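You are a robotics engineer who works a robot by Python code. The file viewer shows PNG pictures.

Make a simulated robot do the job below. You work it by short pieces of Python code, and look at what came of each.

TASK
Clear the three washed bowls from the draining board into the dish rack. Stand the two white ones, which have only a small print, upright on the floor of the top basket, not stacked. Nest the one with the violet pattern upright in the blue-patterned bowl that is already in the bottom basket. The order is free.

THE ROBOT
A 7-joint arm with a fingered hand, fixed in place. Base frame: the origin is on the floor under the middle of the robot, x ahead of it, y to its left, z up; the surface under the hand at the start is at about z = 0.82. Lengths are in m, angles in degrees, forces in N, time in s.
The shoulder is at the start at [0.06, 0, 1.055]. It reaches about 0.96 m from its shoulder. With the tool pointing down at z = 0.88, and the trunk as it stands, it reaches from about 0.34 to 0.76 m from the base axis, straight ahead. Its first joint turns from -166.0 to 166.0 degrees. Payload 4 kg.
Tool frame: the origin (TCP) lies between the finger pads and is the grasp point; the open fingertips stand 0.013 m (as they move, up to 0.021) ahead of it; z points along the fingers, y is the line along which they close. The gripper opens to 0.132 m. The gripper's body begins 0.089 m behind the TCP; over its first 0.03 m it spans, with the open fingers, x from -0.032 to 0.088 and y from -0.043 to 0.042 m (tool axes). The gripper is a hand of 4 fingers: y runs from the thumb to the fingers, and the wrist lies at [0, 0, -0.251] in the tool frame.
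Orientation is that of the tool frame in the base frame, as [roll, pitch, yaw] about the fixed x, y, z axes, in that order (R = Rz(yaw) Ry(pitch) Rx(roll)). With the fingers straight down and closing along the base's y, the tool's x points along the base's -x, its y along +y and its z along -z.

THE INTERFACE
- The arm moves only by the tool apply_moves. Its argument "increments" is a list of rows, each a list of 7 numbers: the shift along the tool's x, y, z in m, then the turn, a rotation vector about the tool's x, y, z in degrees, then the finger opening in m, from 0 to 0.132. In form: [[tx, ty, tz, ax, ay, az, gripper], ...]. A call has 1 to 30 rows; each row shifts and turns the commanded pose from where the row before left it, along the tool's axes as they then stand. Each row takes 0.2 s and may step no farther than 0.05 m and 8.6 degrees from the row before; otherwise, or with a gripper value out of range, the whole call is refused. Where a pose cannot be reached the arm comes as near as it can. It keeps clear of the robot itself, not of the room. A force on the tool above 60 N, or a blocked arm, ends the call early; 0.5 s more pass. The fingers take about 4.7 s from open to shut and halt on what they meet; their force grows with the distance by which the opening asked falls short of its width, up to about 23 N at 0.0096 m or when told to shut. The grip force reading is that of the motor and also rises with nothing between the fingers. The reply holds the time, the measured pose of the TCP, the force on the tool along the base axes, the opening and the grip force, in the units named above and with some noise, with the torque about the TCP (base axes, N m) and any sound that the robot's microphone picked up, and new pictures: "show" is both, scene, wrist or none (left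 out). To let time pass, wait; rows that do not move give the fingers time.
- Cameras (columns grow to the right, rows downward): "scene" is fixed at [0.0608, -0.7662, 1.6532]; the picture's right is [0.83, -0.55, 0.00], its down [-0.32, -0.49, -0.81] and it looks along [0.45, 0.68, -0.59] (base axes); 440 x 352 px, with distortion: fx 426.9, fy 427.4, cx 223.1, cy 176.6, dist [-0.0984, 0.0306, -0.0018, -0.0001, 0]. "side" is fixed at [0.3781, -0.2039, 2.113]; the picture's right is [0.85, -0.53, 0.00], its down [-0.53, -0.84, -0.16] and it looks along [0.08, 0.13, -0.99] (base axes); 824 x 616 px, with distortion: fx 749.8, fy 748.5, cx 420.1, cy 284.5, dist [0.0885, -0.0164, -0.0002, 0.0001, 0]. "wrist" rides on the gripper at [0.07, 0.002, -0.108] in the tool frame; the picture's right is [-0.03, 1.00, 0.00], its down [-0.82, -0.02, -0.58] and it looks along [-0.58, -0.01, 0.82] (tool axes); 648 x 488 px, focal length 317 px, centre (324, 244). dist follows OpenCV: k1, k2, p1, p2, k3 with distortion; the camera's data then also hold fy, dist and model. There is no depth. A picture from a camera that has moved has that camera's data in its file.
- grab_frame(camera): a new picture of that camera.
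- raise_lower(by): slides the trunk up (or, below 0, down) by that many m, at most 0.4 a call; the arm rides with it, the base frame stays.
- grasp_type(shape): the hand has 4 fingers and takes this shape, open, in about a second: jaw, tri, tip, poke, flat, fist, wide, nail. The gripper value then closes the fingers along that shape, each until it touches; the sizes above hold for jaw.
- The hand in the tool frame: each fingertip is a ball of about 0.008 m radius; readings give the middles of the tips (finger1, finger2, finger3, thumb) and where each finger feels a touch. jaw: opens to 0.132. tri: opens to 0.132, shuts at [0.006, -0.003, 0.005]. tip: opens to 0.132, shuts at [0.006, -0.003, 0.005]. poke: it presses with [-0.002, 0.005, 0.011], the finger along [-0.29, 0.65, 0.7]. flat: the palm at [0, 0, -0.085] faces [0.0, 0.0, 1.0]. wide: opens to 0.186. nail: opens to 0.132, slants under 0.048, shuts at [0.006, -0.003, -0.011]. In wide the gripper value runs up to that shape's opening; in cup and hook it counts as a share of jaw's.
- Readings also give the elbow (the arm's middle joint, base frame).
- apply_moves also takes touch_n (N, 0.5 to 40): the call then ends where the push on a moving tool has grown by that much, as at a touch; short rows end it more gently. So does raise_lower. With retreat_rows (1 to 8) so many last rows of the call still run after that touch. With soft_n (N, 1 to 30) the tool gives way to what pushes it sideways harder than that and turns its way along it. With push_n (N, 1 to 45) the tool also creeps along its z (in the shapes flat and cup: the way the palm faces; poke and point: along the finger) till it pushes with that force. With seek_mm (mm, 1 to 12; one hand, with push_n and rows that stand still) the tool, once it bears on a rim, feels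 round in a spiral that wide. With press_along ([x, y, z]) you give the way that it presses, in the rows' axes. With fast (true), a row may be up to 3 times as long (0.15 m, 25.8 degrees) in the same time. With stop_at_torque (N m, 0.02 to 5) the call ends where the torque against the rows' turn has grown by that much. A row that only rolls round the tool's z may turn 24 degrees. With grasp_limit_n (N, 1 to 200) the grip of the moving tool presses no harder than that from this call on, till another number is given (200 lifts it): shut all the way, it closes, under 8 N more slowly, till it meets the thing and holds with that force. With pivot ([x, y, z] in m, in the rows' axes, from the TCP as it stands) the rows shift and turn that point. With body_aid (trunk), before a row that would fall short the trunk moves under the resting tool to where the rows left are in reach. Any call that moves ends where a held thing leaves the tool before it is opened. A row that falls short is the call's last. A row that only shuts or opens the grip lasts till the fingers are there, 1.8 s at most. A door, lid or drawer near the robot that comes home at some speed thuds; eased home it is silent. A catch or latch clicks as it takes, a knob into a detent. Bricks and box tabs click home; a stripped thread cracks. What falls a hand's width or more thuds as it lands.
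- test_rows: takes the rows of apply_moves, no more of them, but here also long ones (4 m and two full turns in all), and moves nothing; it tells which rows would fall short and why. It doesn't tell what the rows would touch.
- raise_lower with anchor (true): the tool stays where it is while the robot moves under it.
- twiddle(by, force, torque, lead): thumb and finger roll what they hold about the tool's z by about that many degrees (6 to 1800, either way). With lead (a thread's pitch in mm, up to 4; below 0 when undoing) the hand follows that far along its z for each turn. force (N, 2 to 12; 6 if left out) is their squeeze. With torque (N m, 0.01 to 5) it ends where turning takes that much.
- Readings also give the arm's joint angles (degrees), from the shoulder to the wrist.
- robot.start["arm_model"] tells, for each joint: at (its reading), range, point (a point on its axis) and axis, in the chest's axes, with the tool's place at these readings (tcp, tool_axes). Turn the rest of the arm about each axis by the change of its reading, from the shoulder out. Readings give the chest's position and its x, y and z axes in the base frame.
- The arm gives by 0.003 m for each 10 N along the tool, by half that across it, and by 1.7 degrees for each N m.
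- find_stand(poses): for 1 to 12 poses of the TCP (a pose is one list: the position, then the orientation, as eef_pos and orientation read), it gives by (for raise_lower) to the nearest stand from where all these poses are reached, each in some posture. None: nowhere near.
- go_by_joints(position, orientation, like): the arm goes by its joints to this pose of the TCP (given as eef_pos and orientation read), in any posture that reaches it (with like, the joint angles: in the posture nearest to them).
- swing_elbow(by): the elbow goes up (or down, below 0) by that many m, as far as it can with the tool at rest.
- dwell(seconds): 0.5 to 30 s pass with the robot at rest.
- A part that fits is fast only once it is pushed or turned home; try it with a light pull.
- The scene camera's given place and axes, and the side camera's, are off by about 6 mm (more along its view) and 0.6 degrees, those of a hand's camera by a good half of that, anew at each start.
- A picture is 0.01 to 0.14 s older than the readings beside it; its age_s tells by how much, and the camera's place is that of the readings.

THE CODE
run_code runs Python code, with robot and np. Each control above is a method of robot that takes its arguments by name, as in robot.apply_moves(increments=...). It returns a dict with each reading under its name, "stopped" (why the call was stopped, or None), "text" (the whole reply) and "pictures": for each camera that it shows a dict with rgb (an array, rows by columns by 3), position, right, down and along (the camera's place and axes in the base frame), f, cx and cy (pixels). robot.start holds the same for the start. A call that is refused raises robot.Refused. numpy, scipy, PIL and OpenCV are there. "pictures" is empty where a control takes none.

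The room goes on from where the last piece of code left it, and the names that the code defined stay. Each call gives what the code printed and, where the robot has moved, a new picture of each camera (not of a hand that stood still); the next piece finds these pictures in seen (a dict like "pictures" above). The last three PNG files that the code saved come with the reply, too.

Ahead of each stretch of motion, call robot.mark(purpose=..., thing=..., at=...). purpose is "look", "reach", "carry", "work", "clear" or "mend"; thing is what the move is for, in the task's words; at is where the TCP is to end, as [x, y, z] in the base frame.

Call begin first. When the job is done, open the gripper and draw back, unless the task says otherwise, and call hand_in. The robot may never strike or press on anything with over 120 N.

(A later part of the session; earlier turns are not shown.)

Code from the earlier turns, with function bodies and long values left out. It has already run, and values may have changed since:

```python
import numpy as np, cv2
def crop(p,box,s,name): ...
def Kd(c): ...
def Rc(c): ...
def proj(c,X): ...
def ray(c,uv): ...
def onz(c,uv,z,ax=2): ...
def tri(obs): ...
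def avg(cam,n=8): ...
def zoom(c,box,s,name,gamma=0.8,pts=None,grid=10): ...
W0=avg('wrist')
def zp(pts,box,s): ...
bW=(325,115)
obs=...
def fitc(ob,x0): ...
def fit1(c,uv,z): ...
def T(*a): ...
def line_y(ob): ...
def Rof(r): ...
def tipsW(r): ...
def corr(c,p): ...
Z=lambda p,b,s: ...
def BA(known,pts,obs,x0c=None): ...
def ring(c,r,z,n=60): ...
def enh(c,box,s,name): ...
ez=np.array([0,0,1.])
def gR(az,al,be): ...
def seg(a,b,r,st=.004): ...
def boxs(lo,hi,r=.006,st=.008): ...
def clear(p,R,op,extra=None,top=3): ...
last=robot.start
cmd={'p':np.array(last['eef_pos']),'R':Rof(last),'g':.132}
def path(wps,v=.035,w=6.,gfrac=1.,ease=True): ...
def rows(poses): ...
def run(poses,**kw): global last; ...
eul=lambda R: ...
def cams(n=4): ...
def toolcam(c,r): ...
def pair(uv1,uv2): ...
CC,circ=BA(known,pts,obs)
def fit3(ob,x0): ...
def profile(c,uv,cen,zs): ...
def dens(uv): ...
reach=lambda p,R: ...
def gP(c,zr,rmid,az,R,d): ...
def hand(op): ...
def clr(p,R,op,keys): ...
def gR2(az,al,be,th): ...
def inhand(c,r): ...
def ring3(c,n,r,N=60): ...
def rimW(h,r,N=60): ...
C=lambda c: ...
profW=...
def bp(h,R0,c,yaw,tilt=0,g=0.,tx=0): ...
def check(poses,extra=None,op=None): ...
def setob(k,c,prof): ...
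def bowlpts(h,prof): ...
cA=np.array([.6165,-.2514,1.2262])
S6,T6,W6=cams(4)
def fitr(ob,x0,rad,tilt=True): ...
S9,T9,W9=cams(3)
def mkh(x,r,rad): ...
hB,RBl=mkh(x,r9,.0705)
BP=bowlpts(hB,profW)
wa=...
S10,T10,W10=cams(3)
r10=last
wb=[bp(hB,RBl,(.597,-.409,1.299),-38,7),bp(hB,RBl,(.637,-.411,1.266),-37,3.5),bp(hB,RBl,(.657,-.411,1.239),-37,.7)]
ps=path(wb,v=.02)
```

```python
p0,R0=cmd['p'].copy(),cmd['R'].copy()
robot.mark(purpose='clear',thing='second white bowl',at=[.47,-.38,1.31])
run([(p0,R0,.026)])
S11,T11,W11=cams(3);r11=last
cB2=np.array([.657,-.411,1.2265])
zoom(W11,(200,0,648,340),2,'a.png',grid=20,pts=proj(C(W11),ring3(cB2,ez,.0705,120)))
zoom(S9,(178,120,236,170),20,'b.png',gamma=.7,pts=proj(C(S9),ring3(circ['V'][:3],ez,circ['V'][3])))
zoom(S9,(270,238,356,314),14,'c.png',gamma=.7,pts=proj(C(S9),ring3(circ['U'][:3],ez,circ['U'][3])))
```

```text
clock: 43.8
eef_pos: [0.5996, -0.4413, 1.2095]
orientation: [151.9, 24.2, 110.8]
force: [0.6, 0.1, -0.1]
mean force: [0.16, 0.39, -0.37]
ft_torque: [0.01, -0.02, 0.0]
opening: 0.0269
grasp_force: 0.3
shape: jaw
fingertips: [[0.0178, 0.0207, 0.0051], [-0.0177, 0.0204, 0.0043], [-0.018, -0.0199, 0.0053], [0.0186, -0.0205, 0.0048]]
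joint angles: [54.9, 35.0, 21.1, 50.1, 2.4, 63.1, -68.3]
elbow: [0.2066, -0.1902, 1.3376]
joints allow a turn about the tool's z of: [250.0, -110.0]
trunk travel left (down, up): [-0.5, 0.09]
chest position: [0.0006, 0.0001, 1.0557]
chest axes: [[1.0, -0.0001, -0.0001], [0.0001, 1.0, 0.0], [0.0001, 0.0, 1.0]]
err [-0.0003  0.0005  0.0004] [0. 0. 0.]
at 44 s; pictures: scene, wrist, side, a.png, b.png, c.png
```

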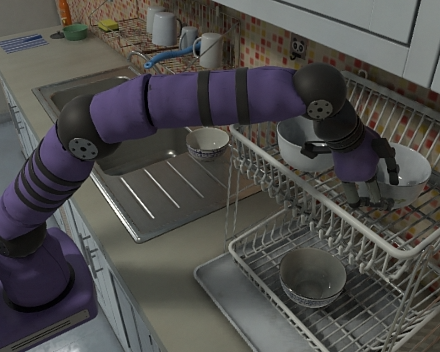

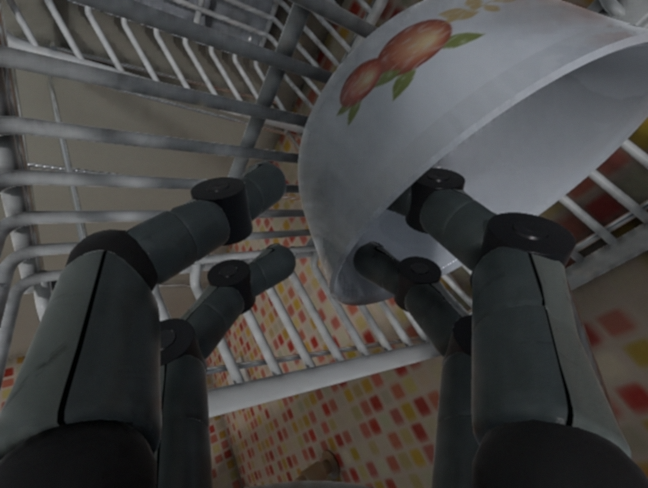

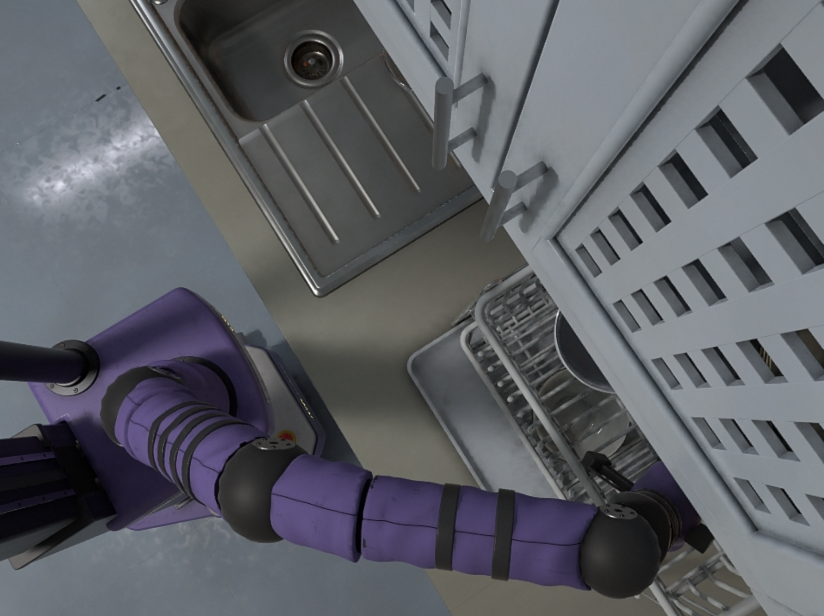

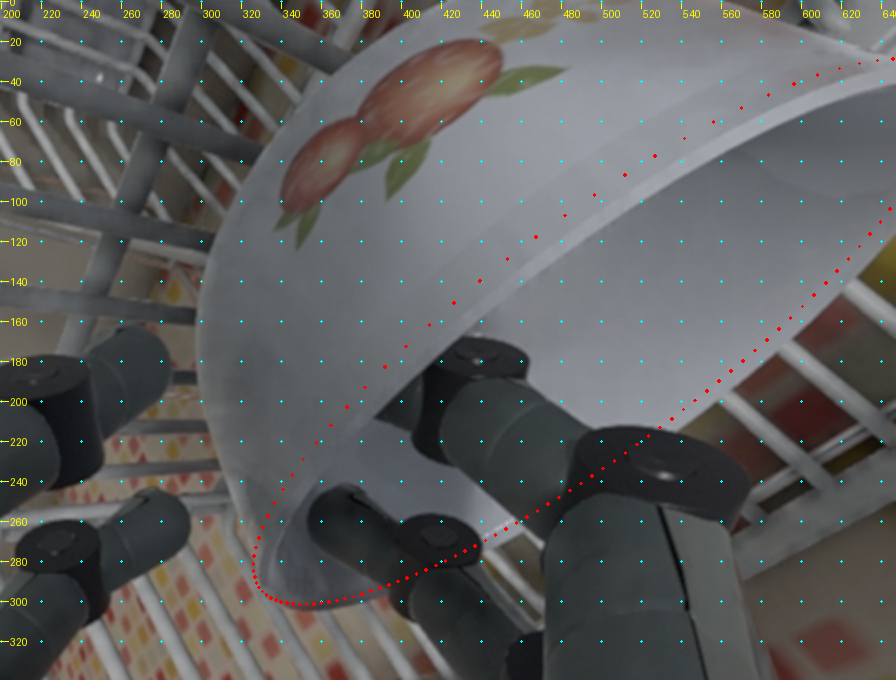

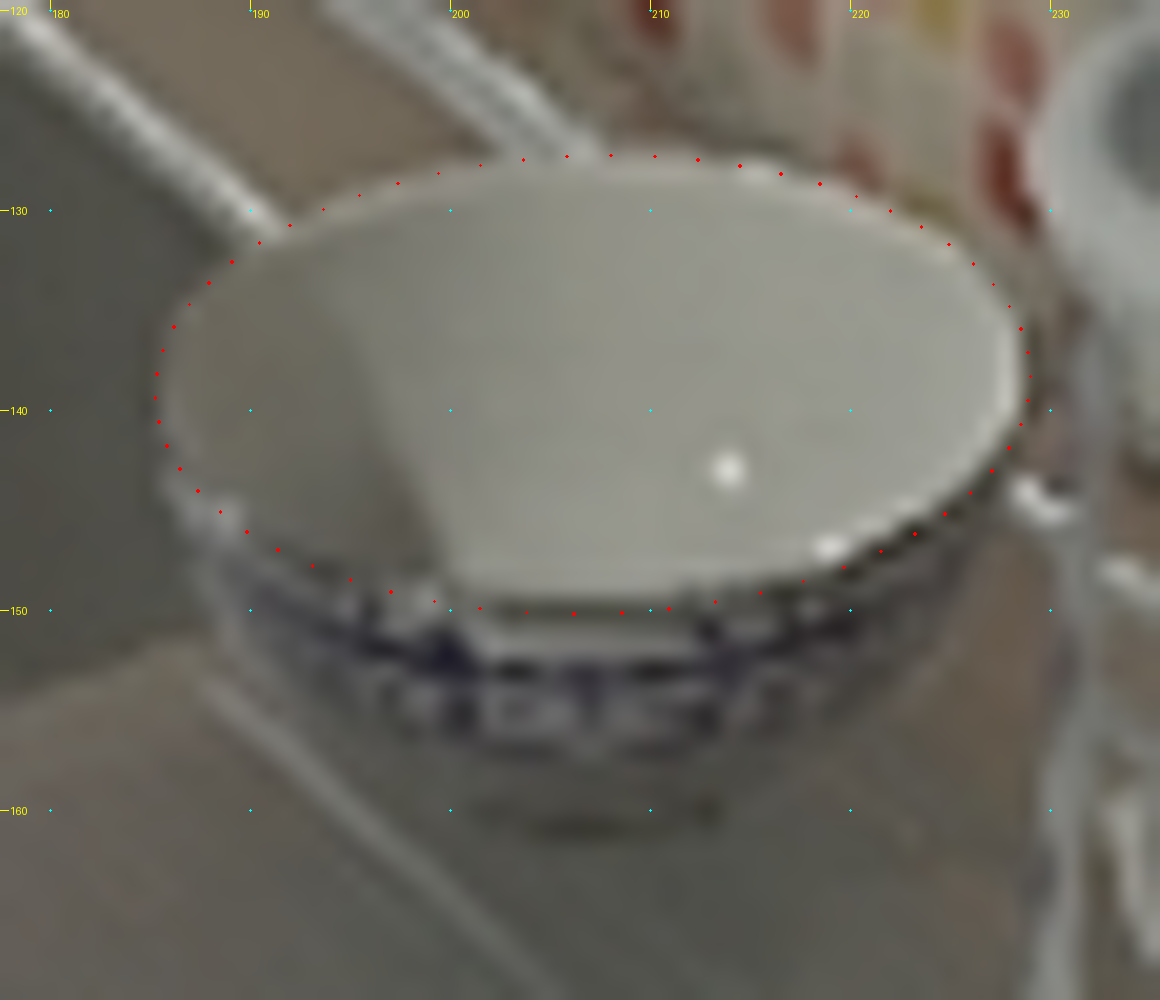

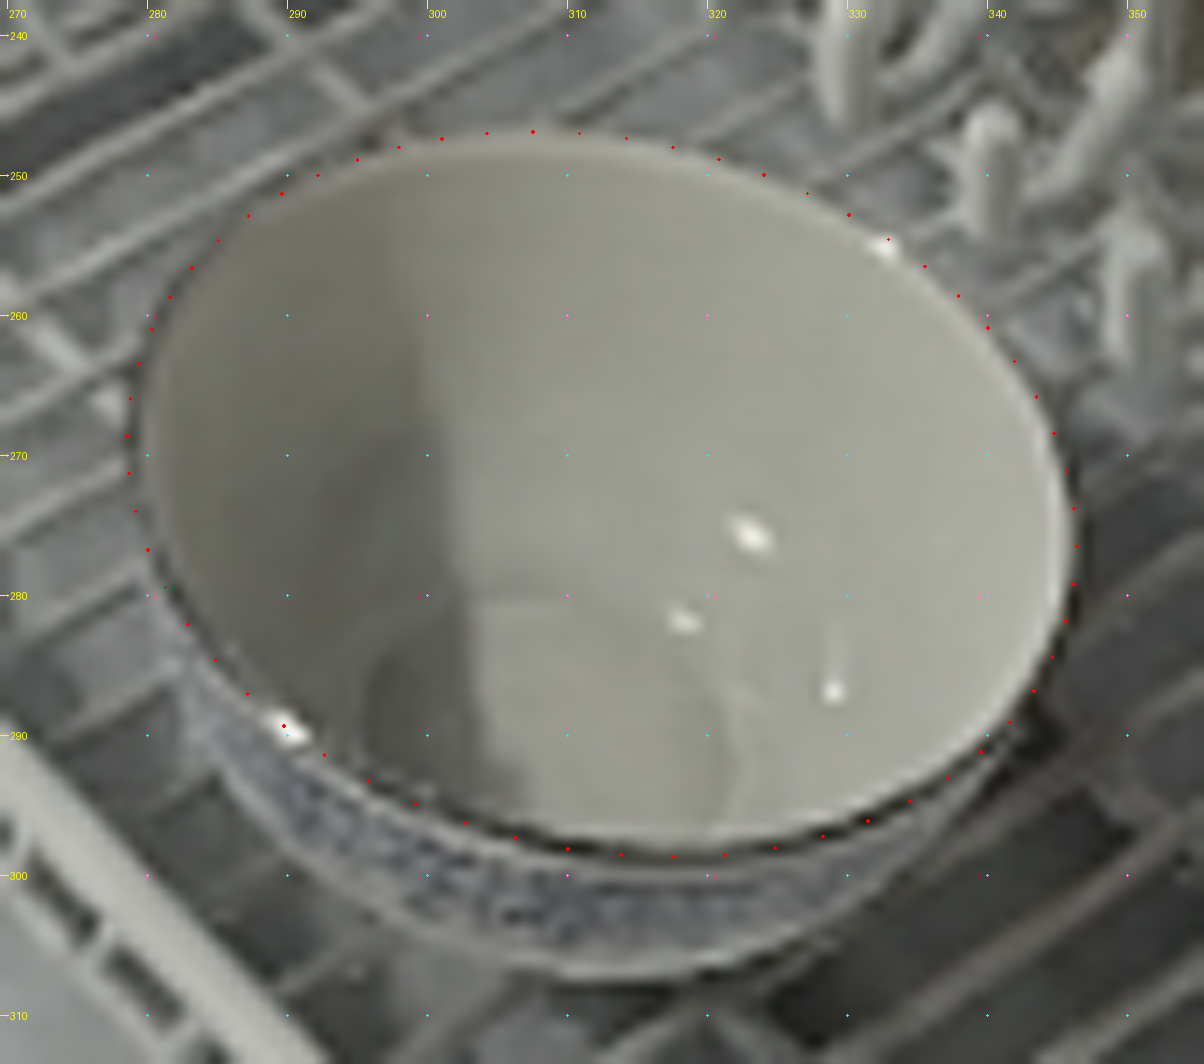

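```python
def profile(c,uv,cen,ds): return ' '.join('%d:%.1f'%(d*1000,1000*np.linalg.norm(onz(c,uv,cen[2]-d)[:,:2]-cen[:2],axis=1).min()) for d in ds)
ds=np.arange(0,.081,.008)
print('V scene',profile(C(S9),dens(zp([(160,480),(200,580),(250,665),(320,735),(420,790),(580,825),(750,790),(850,735),(930,660),(985,560),(1020,450)],(178,120),20)),circ['V'],ds))
print('V W6',profile(C(W6),dens(zp([(335,1110),(315,1050),(305,970),(315,900),(345,872)],(280,0),4)),circ['V'],ds))
print('V W0',profile(C(W0),dens(zp([(505,780),(520,690),(565,625),(640,585),(720,570)],bW,6)),circ['V'],ds))
print('U scene',profile(C(S9),dens(zp([(140,580),(175,710),(250,825),(370,915),(500,965),(640,980),(780,950),(900,870),(990,780)],(270,238),14)),circ['U'],ds))
print('U W0',profile(C(W0),dens(zp([(280,535),(380,522),(470,530),(550,565)],(0,50),5)),circ['U'],ds))
uvb=zp([(365,730),(390,655),(470,605),(560,595),(650,630),(720,700),(738,770),(720,825)],(270,238),14)
for z in(.85,.855,.86,.865): print('U inner bottom',z,fit1(C(S9),uvb,z))
uvb=zp([(588,690),(600,730),(650,755),(720,748),(765,705),(772,675)],bW,6)
for z in(.82,.825,.83,.835): print('V inner bottom',z,fit1(C(W0),uvb,z))
print('V foot',[fit1(C(S9),zp([(455,805),(520,830),(590,836),(660,832),(725,810)],(178,120),20),z) for z in(.815,.82)])
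print(circ)
```

```text
V scene 0:76.7 8:73.8 16:71.9 24:69.8 32:67.2 40:63.7 48:58.1 56:50.9 64:41.0 72:30.0 80:18.6
V W6 0:75.4 8:72.5 16:71.5 24:69.7 32:67.2 40:64.1 48:56.8 56:46.8 64:40.8 72:40.7 80:46.5
V W0 0:77.0 8:74.2 16:71.8 24:69.8 32:66.8 40:62.0 48:57.3 56:52.5 64:47.4 72:42.2 80:37.0
U scene 0:78.9 8:76.1 16:73.8 24:72.0 32:69.3 40:66.3 48:62.5 56:56.4 64:50.2 72:44.1 80:37.9
U W0 0:78.0 8:76.2 16:74.6 24:72.7 32:70.5 40:67.9 48:63.2 56:57.5 64:51.9 72:46.4 80:41.3
U inner bottom 0.85 (array([ 0.5826, -0.3457,  0.0311]), np.float64(0.0002830966145022119))
U inner bottom 0.855 (array([ 0.5794, -0.3483,  0.0309]), np.float64(0.0002813426869450068))
U inner bottom 0.86 (array([ 0.5762, -0.3509,  0.0308]), np.float64(0.00027958875938785646))
U inner bottom 0.865 (array([ 0.5729, -0.3535,  0.0306]), np.float64(0.00027783483183063017))
V inner bottom 0.82 (array([0.7163, 0.3096, 0.0331]), np.float64(0.0009712115267277053))
V inner bottom 0.825 (array([0.713 , 0.3076, 0.0328]), np.float64(0.0009629037245262513))
V inner bottom 0.83 (array([0.7098, 0.3055, 0.0325]), np.float64(0.0009545959223248551))
V inner bottom 0.835 (array([0.7066, 0.3035, 0.0323]), np.float64(0.0009462881201234229))
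V foot [(array([0.7173, 0.314 , 0.0354]), np.float64(0.0002382710842592279)), (array([0.7134, 0.3076, 0.0352]), np.float64(0.00023685623370081645))]
{'A': array([0.5605, 0.1569, 0.8974, 0.0705]), 'B': array([0.5549, 0.3007, 0.8965, 0.0714]), 'V': array([0.7122, 0.3045, 0.8937, 0.0747]), 'U': array([ 0.5801, -0.347 ,  0.9205,  0.0757])}
at 44 s; pictures: none, as the robot has not moved
```

```python
profV=[(0,.075),(.008,.073),(.016,.0713),(.024,.0695),(.032,.067),(.04,.0635),(.048,.058),(.056,.051),(.064,.041),(.068,.036),(.074,.035),(.074,.02)]
cV=circ['V'].copy();cU=circ['U'].copy()
setob('B',cB2,profW);setob('V',cV,profV);setob('U',cU,[(d,r+.001) for d,r in profV])
RV=gR2(-125,13.5,0,18);pV=gP(cV,cV[2],.0683,-125,RV,.010)
upB=-gR(-152,6,25)[:,2]
w1=[(p0+upB*.036+[.002,0,0],R0,.026),(p0+upB*.06+[-.025,.004,.01],R0,.026),(np.array([.475,-.385,1.305]),gR2(-148,10,20,17),.028)]
upV=-gR(-125,13.5,0)[:,2]
w2=[(np.array([.425,-.17,1.30]),gR2(-138,12,12,17),.032),(np.array([.46,.05,1.19]),gR2(-128,13,4,18),.032),(pV+upV*.11+[-.055,-.035,0],RV,.032),(pV+upV*.055,RV,.032)]
check(path(w1+w2,v=.04))
for az in(-150,-160,-170,-180):
    R=gR2(az,13.5,0,20);p=gP(cU,cU[2]+.021,.0683,az,R,.010);print(az,p,reach(p,R),clear(p,R,.005,None,4))
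```

```text
0 [ 0.598  -0.4367  1.2232] 0.669 [(0.005, 'fing', 'B'), (0.021, 'fing', 'toprail'), (0.032, 'cam', 'toprail')]
1 [ 0.587  -0.4273  1.2493] 0.672 [(0.011, 'fing', 'B'), (0.029, 'fing', 'toprail'), (0.029, 'wrist', 'cab')]
2 [ 0.5577 -0.418   1.2734] 0.665 [(0.031, 'fing', 'toprail'), (0.033, 'palm', 'cab'), (0.039, 'fing', 'B')]
3 [ 0.5237 -0.4075  1.2899] 0.659 [(0.038, 'fing', 'toprail'), (0.039, 'palm', 'cab'), (0.05, 'fing', 'cab')]
4 [ 0.4888 -0.3949  1.3023] 0.657 [(0.053, 'fing', 'toprail'), (0.06, 'fing', 'cab'), (0.06, 'palm', 'cab')]
5 [ 0.4636 -0.3664  1.3049] 0.645 [(0.067, 'fing', 'toprail'), (0.073, 'fing', 'cab'), (0.08, 'palm', 'cab')]
6 [ 0.4496 -0.3298  1.3044] 0.626 [(0.074, 'fing', 'toprail'), (0.082, 'fing', 'cab'), (0.092, 'palm', 'cab')]
7 [ 0.4397 -0.2919  1.3037] 0.608 [(0.077, 'fing', 'toprail'), (0.089, 'fing', 'cab'), (0.101, 'palm', 'cab')]
8 [ 0.4324 -0.2533  1.3028] 0.591 [(0.08, 'fing', 'toprail'), (0.094, 'fing', 'cab'), (0.107, 'palm', 'cab')]
9 [ 0.4274 -0.2145  1.3017] 0.575 [(0.082, 'fing', 'toprail'), (0.098, 'fing', 'cab'), (0.111, 'palm', 'cab')]
10 [ 0.425  -0.1754  1.3002] 0.562 [(0.081, 'fing', 'toprail'), (0.101, 'fing', 'cab'), (0.101, 'fing', 'posts')]
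11 [ 0.426  -0.1366  1.2952] 0.55 [(0.076, 'fing', 'toprail'), (0.084, 'fing', 'posts'), (0.096, 'fing', 'handles')]
12 [ 0.4291 -0.0993  1.2834] 0.535 [(0.063, 'fing', 'toprail'), (0.076, 'fing', 'posts'), (0.088, 'palm', 'handles')]
13 [ 0.4337 -0.0639  1.2672] 0.519 [(0.062, 'fing', 'toprail'), (0.078, 'fing', 'posts'), (0.089, 'palm', 'handles')]
14 [ 0.4395 -0.0302  1.2481] 0.503 [(0.072, 'fing', 'toprail'), (0.087, 'fing', 'posts'), (0.096, 'palm', 'handles')]
15 [0.4465 0.002  1.2269] 0.487 [(0.088, 'fing', 'toprail'), (0.1, 'fing', 'posts'), (0.104, 'wrist', 'handles')]
16 [0.4546 0.0328 1.204 ] 0.474 [(0.098, 'wrist', 'handles'), (0.103, 'fing', 'toprail'), (0.112, 'palm', 'toprail')]
17 [0.4647 0.0617 1.1795] 0.462 [(0.092, 'wrist', 'handles'), (0.12, 'palm', 'toprail'), (0.121, 'palm', 'posts')]
18 [0.4793 0.086  1.1525] 0.455 [(0.094, 'wrist', 'handles'), (0.114, 'wrist', 'cab'), (0.125, 'palm', 'posts')]
19 [0.4973 0.1067 1.1244] 0.453 [(0.104, 'wrist', 'handles'), (0.113, 'wrist', 'cab'), (0.128, 'palm', 'posts')]
20 [0.5173 0.125  1.0961] 0.455 [(0.118, 'wrist', 'cab'), (0.122, 'wrist', 'handles'), (0.136, 'wrist', 'posts')]
21 [0.5387 0.142  1.068 ] 0.461 [(0.129, 'wrist', 'posts'), (0.131, 'wrist', 'cab'), (0.136, 'wrist', 'toprail')]
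22 [0.5611 0.1588 1.0406] 0.471 [(0.117, 'fing', 'shelf'), (0.131, 'wrist', 'posts'), (0.14, 'wrist', 'toprail')]
23 [0.5841 0.1762 1.014 ] 0.485 [(0.101, 'fing', 'shelf'), (0.139, 'palm', 'shelf'), (0.143, 'wrist', 'posts')]
24 [0.6076 0.1952 0.989 ] 0.502 [(0.085, 'fing', 'shelf'), (0.107, 'fing', 'V'), (0.114, 'palm', 'shelf')]
25 [0.633  0.2143 0.9661] 0.524 [(0.075, 'fing', 'V'), (0.079, 'fing', 'shelf'), (0.093, 'palm', 'shelf')]
26 [0.6537 0.2287 0.9495] 0.543 [(0.047, 'fing', 'V'), (0.081, 'fing', 'shelf'), (0.084, 'palm', 'shelf')]
27 [0.6642 0.2359 0.9414] 0.553 [(0.033, 'fing', 'V'), (0.081, 'palm', 'shelf'), (0.082, 'fing', 'shelf')]
every row is in reach
fingertips at the last pose, as now bent (base frame): [[0.661, 0.264, 0.948], [0.691, 0.243, 0.948], [0.671, 0.215, 0.927], [0.641, 0.235, 0.927]]
-150 [ 0.5186 -0.3826  0.9357] 0.572 [(-0.002, 'fing', 'U'), (0.029, 'fing', 'botrail'), (0.032, 'wrist', 'hooks'), (0.065, 'wrist', 'toprail')]
-160 [ 0.5133 -0.3713  0.9357] 0.536 [(-0.002, 'fing', 'U'), (0.029, 'fing', 'botrail'), (0.045, 'wrist', 'hooks'), (0.076, 'palm', 'hooks')]
-170 [ 0.5101 -0.3594  0.9357] 0.503 [(-0.002, 'fing', 'U'), (0.029, 'fing', 'botrail'), (0.052, 'wrist', 'hooks'), (0.078, 'palm', 'hooks')]
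-180 [ 0.509  -0.347   0.9357] 0.474 [(-0.002, 'fing', 'U'), (0.029, 'fing', 'botrail'), (0.054, 'wrist', 'hooks'), (0.08, 'palm', 'hooks')]
at 44 s; pictures: scene, wrist, side
```

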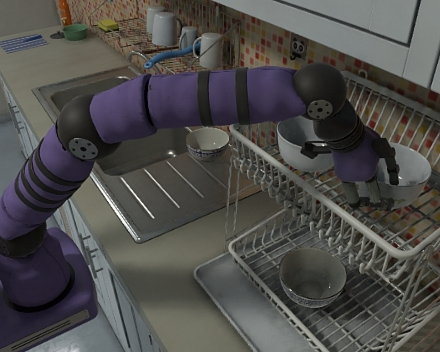

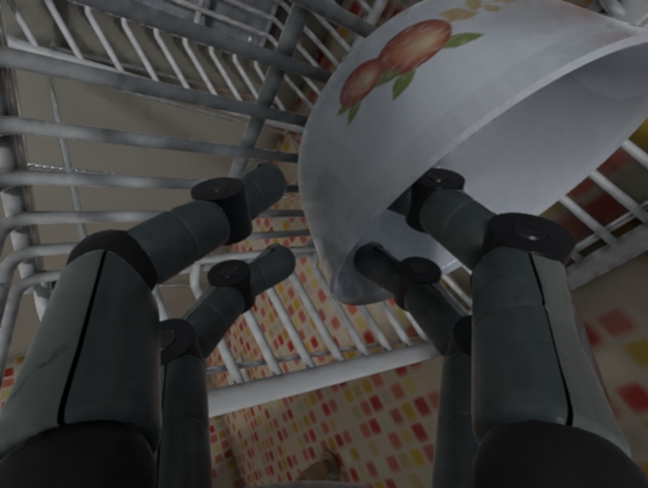

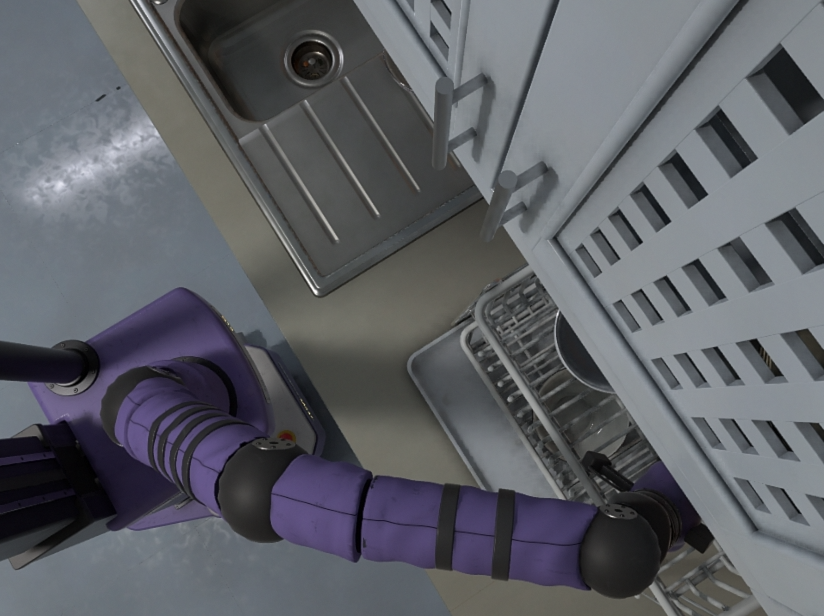

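```python
w1[0]=(p0+upB*.036+[.004,0,0],R0,.026)
run(path(w1,v=.024))
robot.mark(purpose='reach',thing='bowl with the violet pattern',at=list(map(float,pV)))
run(path(w2,v=.04))
S12,T12,W12=cams(4);r12=last
zoom(W12,(240,0,648,340),3,'a.png',grid=20,pts=proj(C(W12),ring3(cV[:3],ez,cV[3],90)))
zoom(S12,(160,55,440,320),4,'b.png',grid=20,pts=proj(C(S12),np.r_[ring3(cA,ez,.0705),ring3(cB2,ez,.0705),ring3(cV[:3],ez,cV[3]),ring3(cU[:3],ez,cU[3])]))
```

```text
clock: 46.4
eef_pos: [0.4756, -0.3838, 1.3057]
orientation: [152.7, 19.8, 118.5]
force: [0.8, 0.7, -0.3]
ft_torque: [-0.02, 0.0, 0.0]
opening: 0.0284
grasp_force: 0.1
shape: jaw
fingertips: [[0.0178, 0.0219, 0.0048], [-0.0187, 0.0217, 0.0053], [-0.0182, -0.0222, 0.0044], [0.0182, -0.0217, 0.005]]
joint angles: [68.1, 20.2, 24.4, 55.4, 13.6, 80.8, -79.4]
elbow: [0.1325, -0.144, 1.3888]
joints allow a turn about the tool's z of: [260.0, -100.0]
trunk travel left (down, up): [-0.5, 0.09]
chest position: [0.0006, 0.0001, 1.0557]
chest axes: [[1.0, -0.0001, -0.0002], [0.0001, 1.0, 0.0001], [0.0002, -0.0001, 1.0]]
err [0.0006 0.0012 0.0007] [-0.2493  0.2156  0.0058]
clock: 51.4
eef_pos: [0.6655, 0.2366, 0.9411]
orientation: [148.7, 0.1, 144.8]
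force: [0.3, 0.1, 0.0]
ft_torque: [0.0, -0.01, 0.02]
opening: 0.0326
grasp_force: 0.1
shape: jaw
fingertips: [[0.018, 0.0238, 0.0053], [-0.0176, 0.0241, 0.005], [-0.0183, -0.0228, 0.0053], [0.0177, -0.0252, 0.0051]]
joint angles: [9.8, 43.4, 36.7, 88.3, -8.3, 29.9, -35.3]
elbow: [0.3332, -0.0242, 1.3019]
joints allow a turn about the tool's z of: [250.0, -170.0]
trunk travel left (down, up): [-0.5, 0.09]
chest position: [0.0005, 0.0002, 1.056]
chest axes: [[1.0, -0.0001, -0.0001], [0.0001, 1.0, 0.0], [0.0001, 0.0, 1.0]]
err [ 0.0013  0.0007 -0.0003] [-0.2211  0.0332 -0.2002]
at 51 s; pictures: scene, wrist, side, a.png, b.png
```

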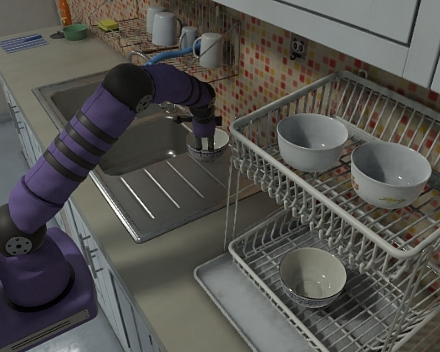

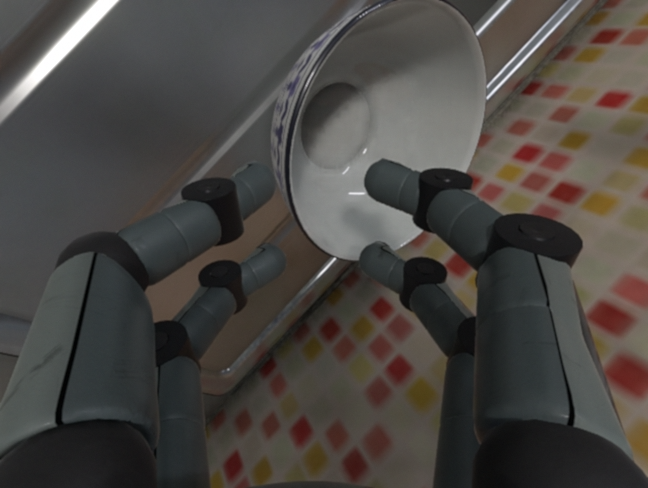

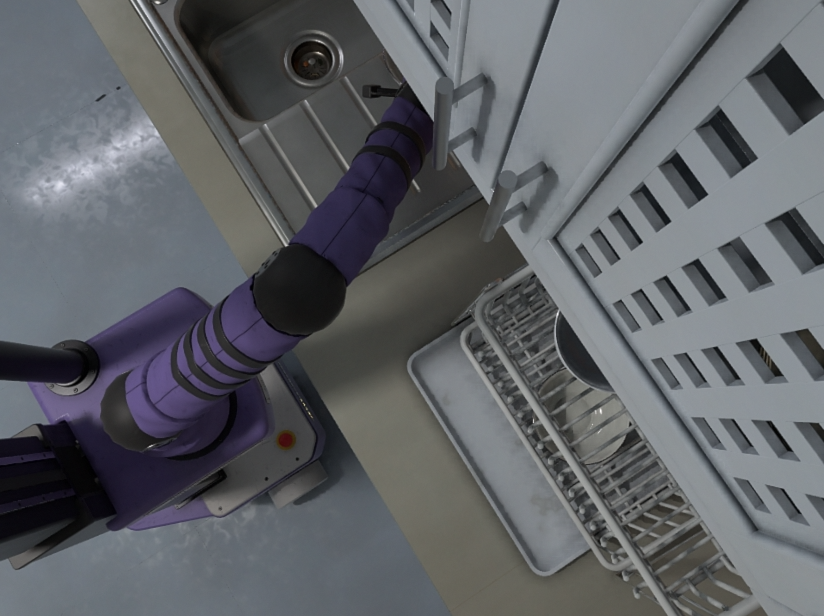

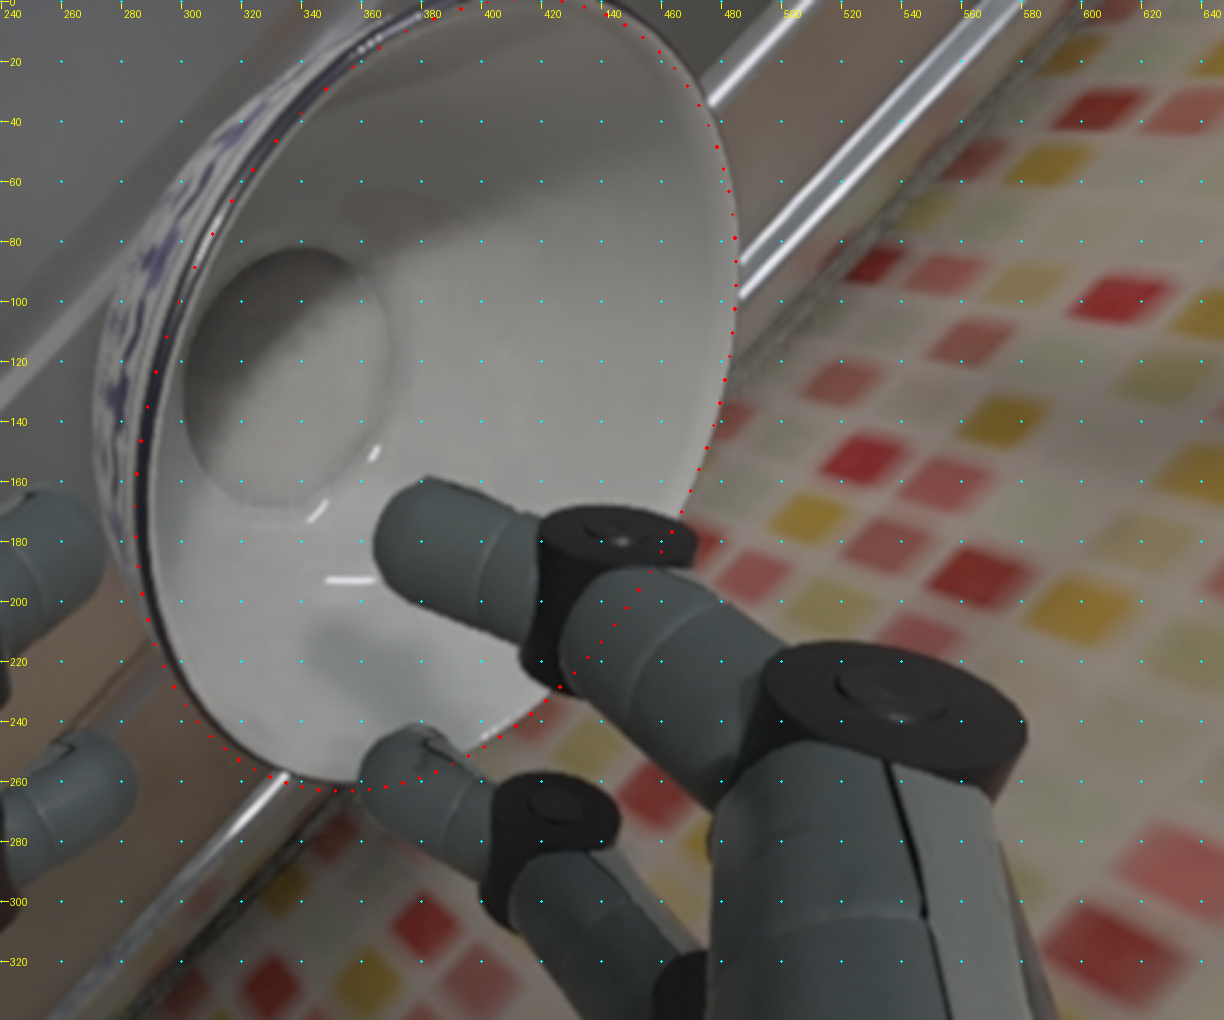

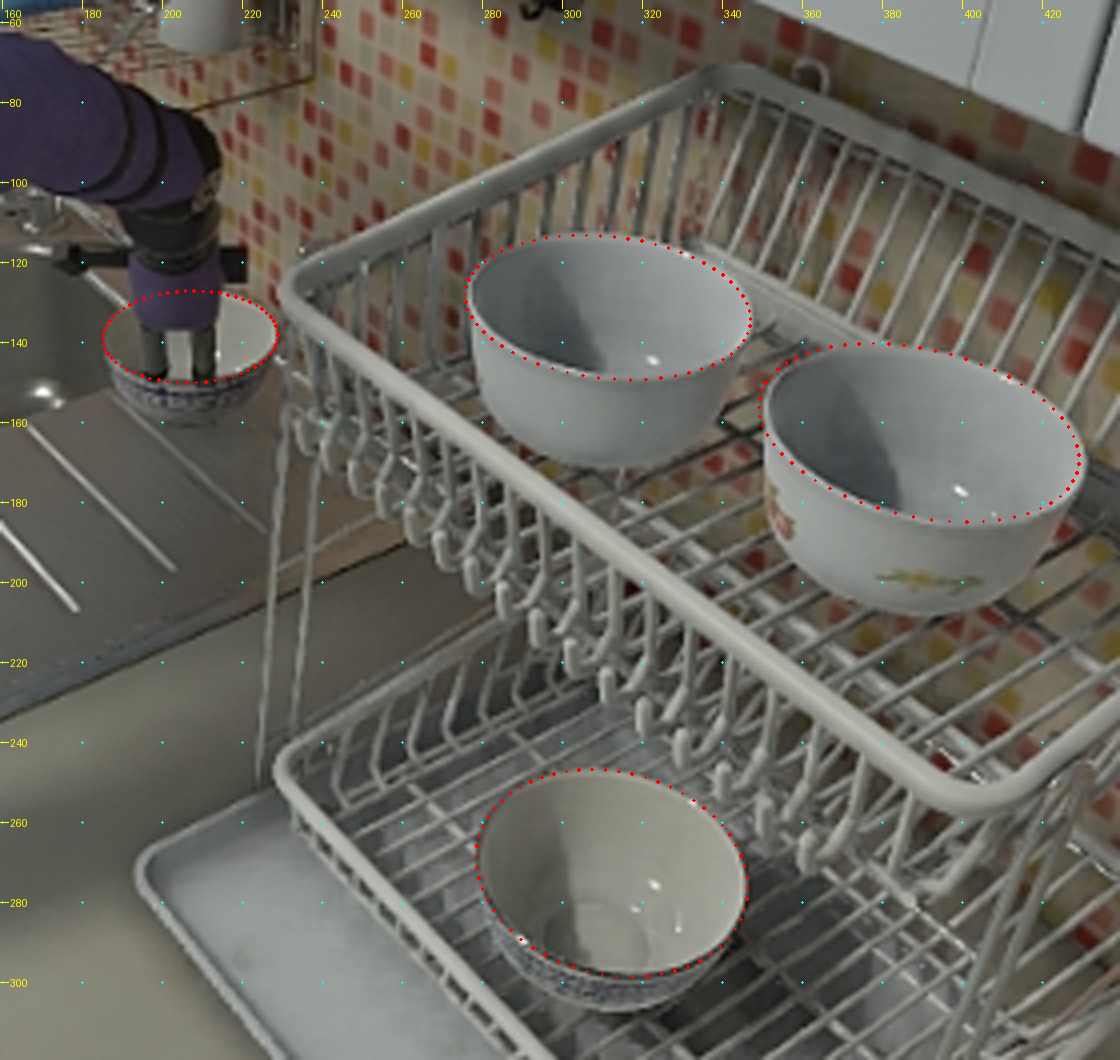

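```python
uvV=zp([(425,2),(340,48),(255,140),(190,255),(148,380),(133,500),(143,610),(185,700),(260,765),(340,784),(500,735),(680,515),(720,400),(740,260),(728,140),(690,55),(625,3)],(240,0),3)
obV=[(C(W12),uvV)]+[(C(c),uv) for c,uv in obs['V']]
print(fit3(obV,cV)); print(fitc(obV,cV))
for rad in(.074,.075,.076): print(rad,fitr(obV[:1],cV,rad))
x,e=fit3(obV,cV)
print(profile(C(W12),dens(zp([(135,615),(108,540),(93,450),(98,350),(130,255),(190,160),(260,90),(335,35)],(240,0),3)),x,np.arange(0,.05,.004)))
```

```text
(array([0.7117, 0.3058, 0.8933, 0.0758, 0.0008, 0.0107]), np.float64(0.7333121545725556))
(array([0.7118, 0.305 , 0.8936, 0.075 ]), np.float64(0.0015016931765031412))
0.074 (array([0.7082, 0.3048, 0.8961, 0.0007, 0.001 ]), np.float64(0.7203827370051448))
0.075 (array([0.7099, 0.3058, 0.8943, 0.0007, 0.001 ]), np.float64(0.7203827365797694))
0.076 (array([0.7116, 0.3067, 0.8925, 0.0007, 0.001 ]), np.float64(0.7203827351661267))
0:77.5 4:76.2 8:75.0 12:73.8 16:72.8 20:71.8 24:70.7 28:69.5 32:68.2 36:66.7 40:65.2 44:63.5 48:61.8
at 51 s; pictures: none, as the robot has not moved
```

```python
cV=np.array([.711,.306,.8935,.0755]);setob('V',cV,[(d,r+.0007) for d,r in profV])
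RV=gR2(-125,14.5,0,18);pV=gP(cV,cV[2],.0688,-125,RV,.0115)-np.array([.001,.0007,-.0003])
run(path([(pV,RV,.024)],v=.014))
W13=avg('wrist',2);W13['name']='wrist'
zoom(W13,(240,0,648,380),2,'a.png',grid=20,pts=proj(C(W13),ring3(cV[:3],ez,cV[3],90)))
run([(pV,RV,0.)]*2)
S14,T14,W14=cams(2);r14=last
zoom(W14,(240,0,648,380),3,'b.png',grid=20,pts=proj(C(W14),ring3(cV[:3],ez,cV[3],90)))
print(tipsW(last)[:,2]-cV[2],(np.array(last['eef_pos'])+np.array(last['touch'])@Rof(last).T)[:,2]-cV[2])
```

```text
clock: 52.9
eef_pos: [0.6696, 0.2464, 0.8878]
orientation: [147.6, 0.2, 144.8]
force: [0.2, -0.3, -0.2]
ft_torque: [-0.02, 0.0, 0.04]
opening: 0.0235
grasp_force: 0.1
shape: jaw
fingertips: [[0.0182, 0.0196, 0.0051], [-0.0175, 0.0204, 0.0048], [-0.0178, -0.0198, 0.0053], [0.018, -0.0209, 0.0056]]
joint angles: [8.0, 48.8, 34.8, 89.2, -9.6, 23.0, -35.8]
elbow: [0.3577, -0.0203, 1.2789]
joints allow a turn about the tool's z of: [260.0, -180.0]
trunk travel left (down, up): [-0.5, 0.09]
chest position: [0.0007, 0.0003, 1.056]
chest axes: [[1.0, -0.0001, -0.0003], [0.0001, 1.0, -0.0001], [0.0003, 0.0001, 1.0]]
err [ 0.0006 -0.0003  0.0013] [-0.1968 -0.1061 -0.2002]
clock: 54.9
eef_pos: [0.6693, 0.2466, 0.886]
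orientation: [148.1, -0.1, 144.9]
force: [0.2, 0.2, -0.6]
mean force: [0.03, -0.11, 0.16]
ft_torque: [-0.17, 0.16, -0.01]
opening: 0.001
grasp_force: 22.7
shape: jaw
fingertips: [[0.0183, 0.0076, 0.0054], [-0.0187, 0.0075, 0.0042], [-0.0178, -0.0057, 0.0035], [0.0185, -0.0047, 0.0037]]
touch: [[0.02, 0.0036, 0.0031], [-0.0181, 0.0043, 0.0034], [-0.0146, -0.0027, 0.0094], [0.0178, -0.001, 0.0048]]
joint angles: [7.6, 48.8, 34.5, 89.0, -9.7, 23.4, -35.5]
elbow: [0.3583, -0.0195, 1.2752]
joints allow a turn about the tool's z of: [260.0, -180.0]
trunk travel left (down, up): [-0.5, 0.09]
chest position: [0.0009, 0.0003, 1.056]
chest axes: [[1.0, -0.0001, -0.0004], [0.0001, 1.0, -0.0001], [0.0004, 0.0001, 1.0]]
err [ 0.0003 -0.0001 -0.0005] [-0.4338  0.4264 -0.0995]
[-0.008  -0.0071 -0.0135 -0.0131] [-0.0082 -0.0081 -0.0169 -0.0121]
at 55 s; pictures: scene, wrist, side, a.png, b.png
```

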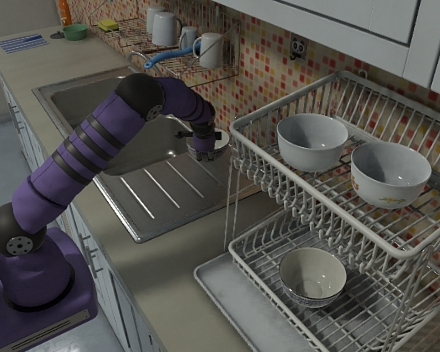

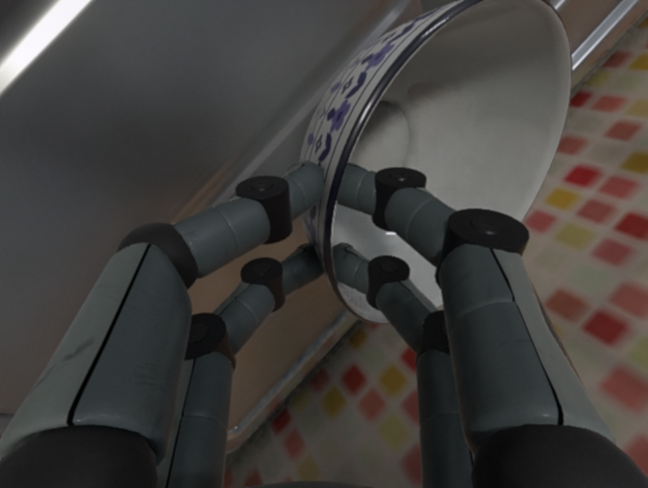

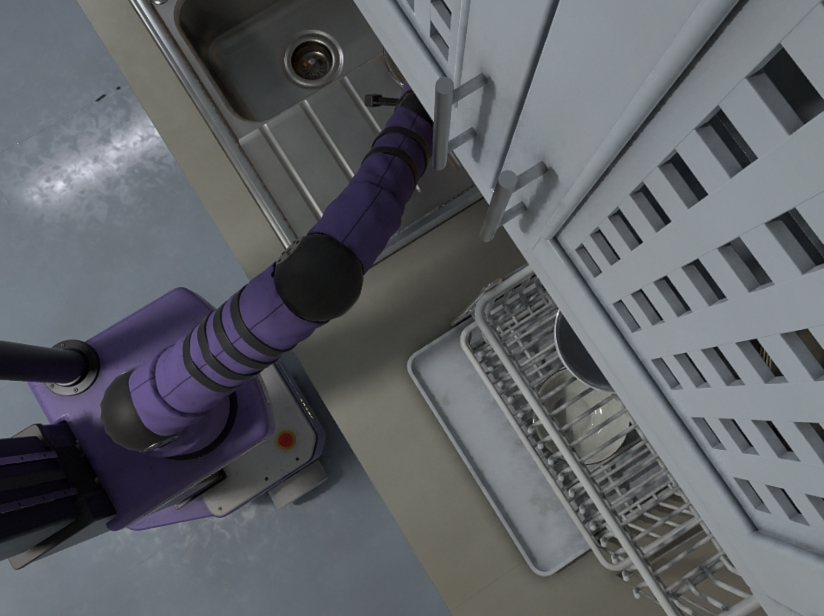

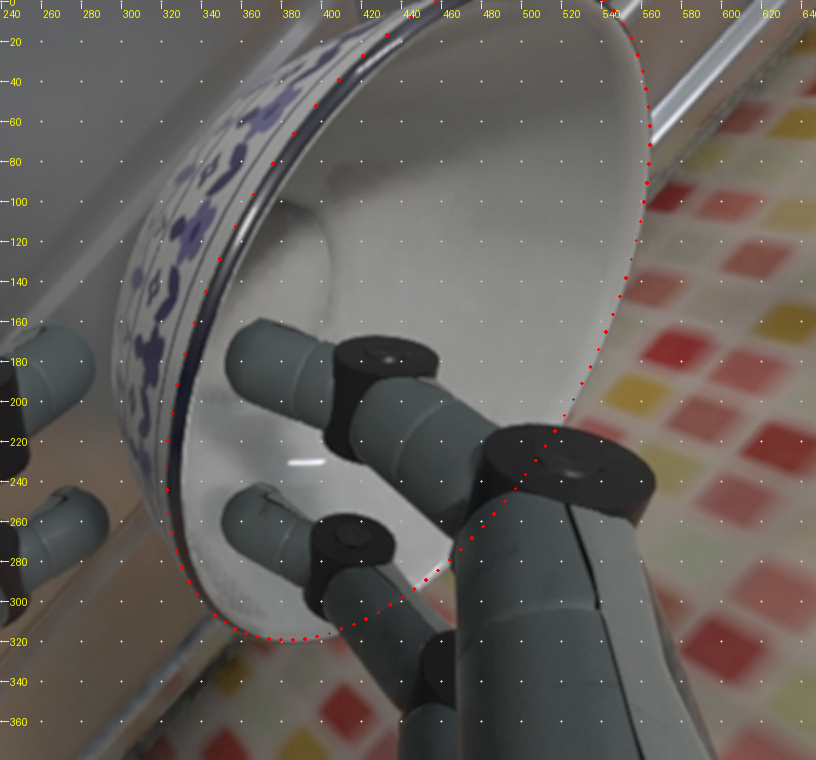

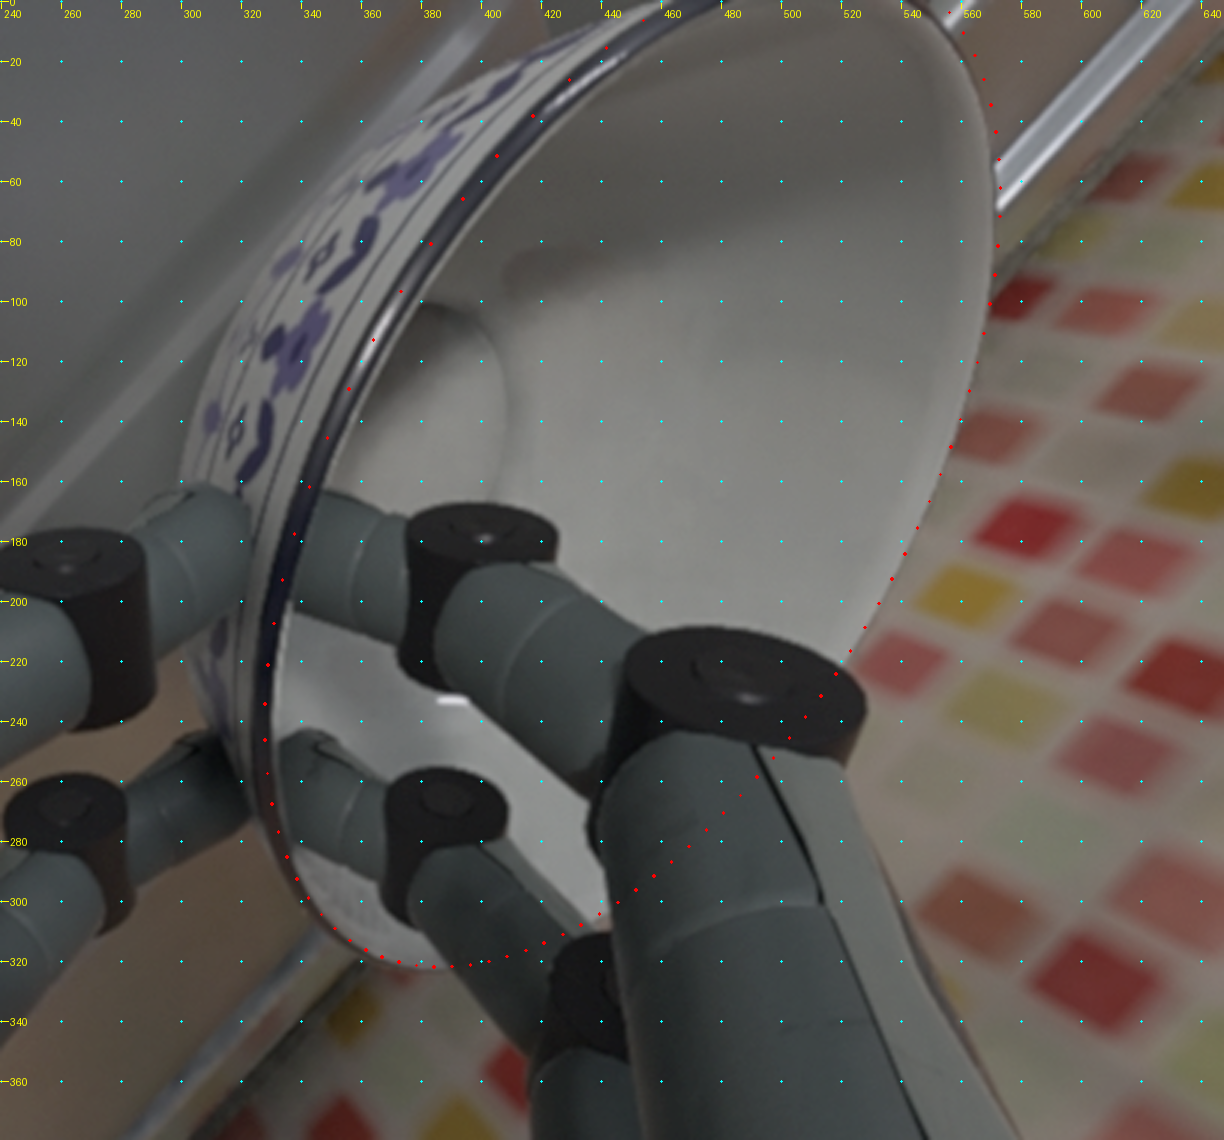

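```python
hV=inhand(cV,r14)
robot.mark(purpose='carry',thing='bowl with the violet pattern',at=[.513,-.371,.935])
run(path([(pV+[-.002,-.002,.015],RV,0.),(pV+[-.03,-.025,.05],RV,0.)],v=.014))
S15,T15,W15=cams(3);r15=last
zoom(W15,(240,0,648,380),3,'b.png',grid=20,pts=proj(C(W15),rimW(hV,r15,90)))
```

```text
clock: 56.6
eef_pos: [0.6391, 0.2219, 0.9367]
orientation: [147.6, 0.2, 144.7]
force: [0.0, -0.2, -2.8]
ft_torque: [-0.18, 0.12, 0.03]
opening: 0.001
grasp_force: 22.7
shape: jaw
fingertips: [[0.0183, 0.0076, 0.0054], [-0.0187, 0.0075, 0.0042], [-0.0178, -0.0057, 0.0035], [0.0181, -0.0052, 0.0039]]
touch: [[0.0203, 0.0039, 0.002], [-0.019, 0.0034, 0.0031], [-0.0151, -0.0037, 0.0099], [0.0183, -0.0001, 0.0051]]
joint angles: [14.7, 40.5, 39.5, 96.8, -7.2, 24.6, -37.2]
elbow: [0.3216, -0.0442, 1.3181]
joints allow a turn about the tool's z of: [260.0, -180.0]
trunk travel left (down, up): [-0.5, 0.09]
chest position: [0.0008, 0.0004, 1.056]
chest axes: [[1.0, -0.0001, -0.0004], [0.0001, 1.0, -0.0002], [0.0004, 0.0002, 1.0]]
err [0.0001 0.0002 0.0002] [-0.1969 -0.106  -0.3002]
at 57 s; pictures: scene, wrist, side, b.png
```

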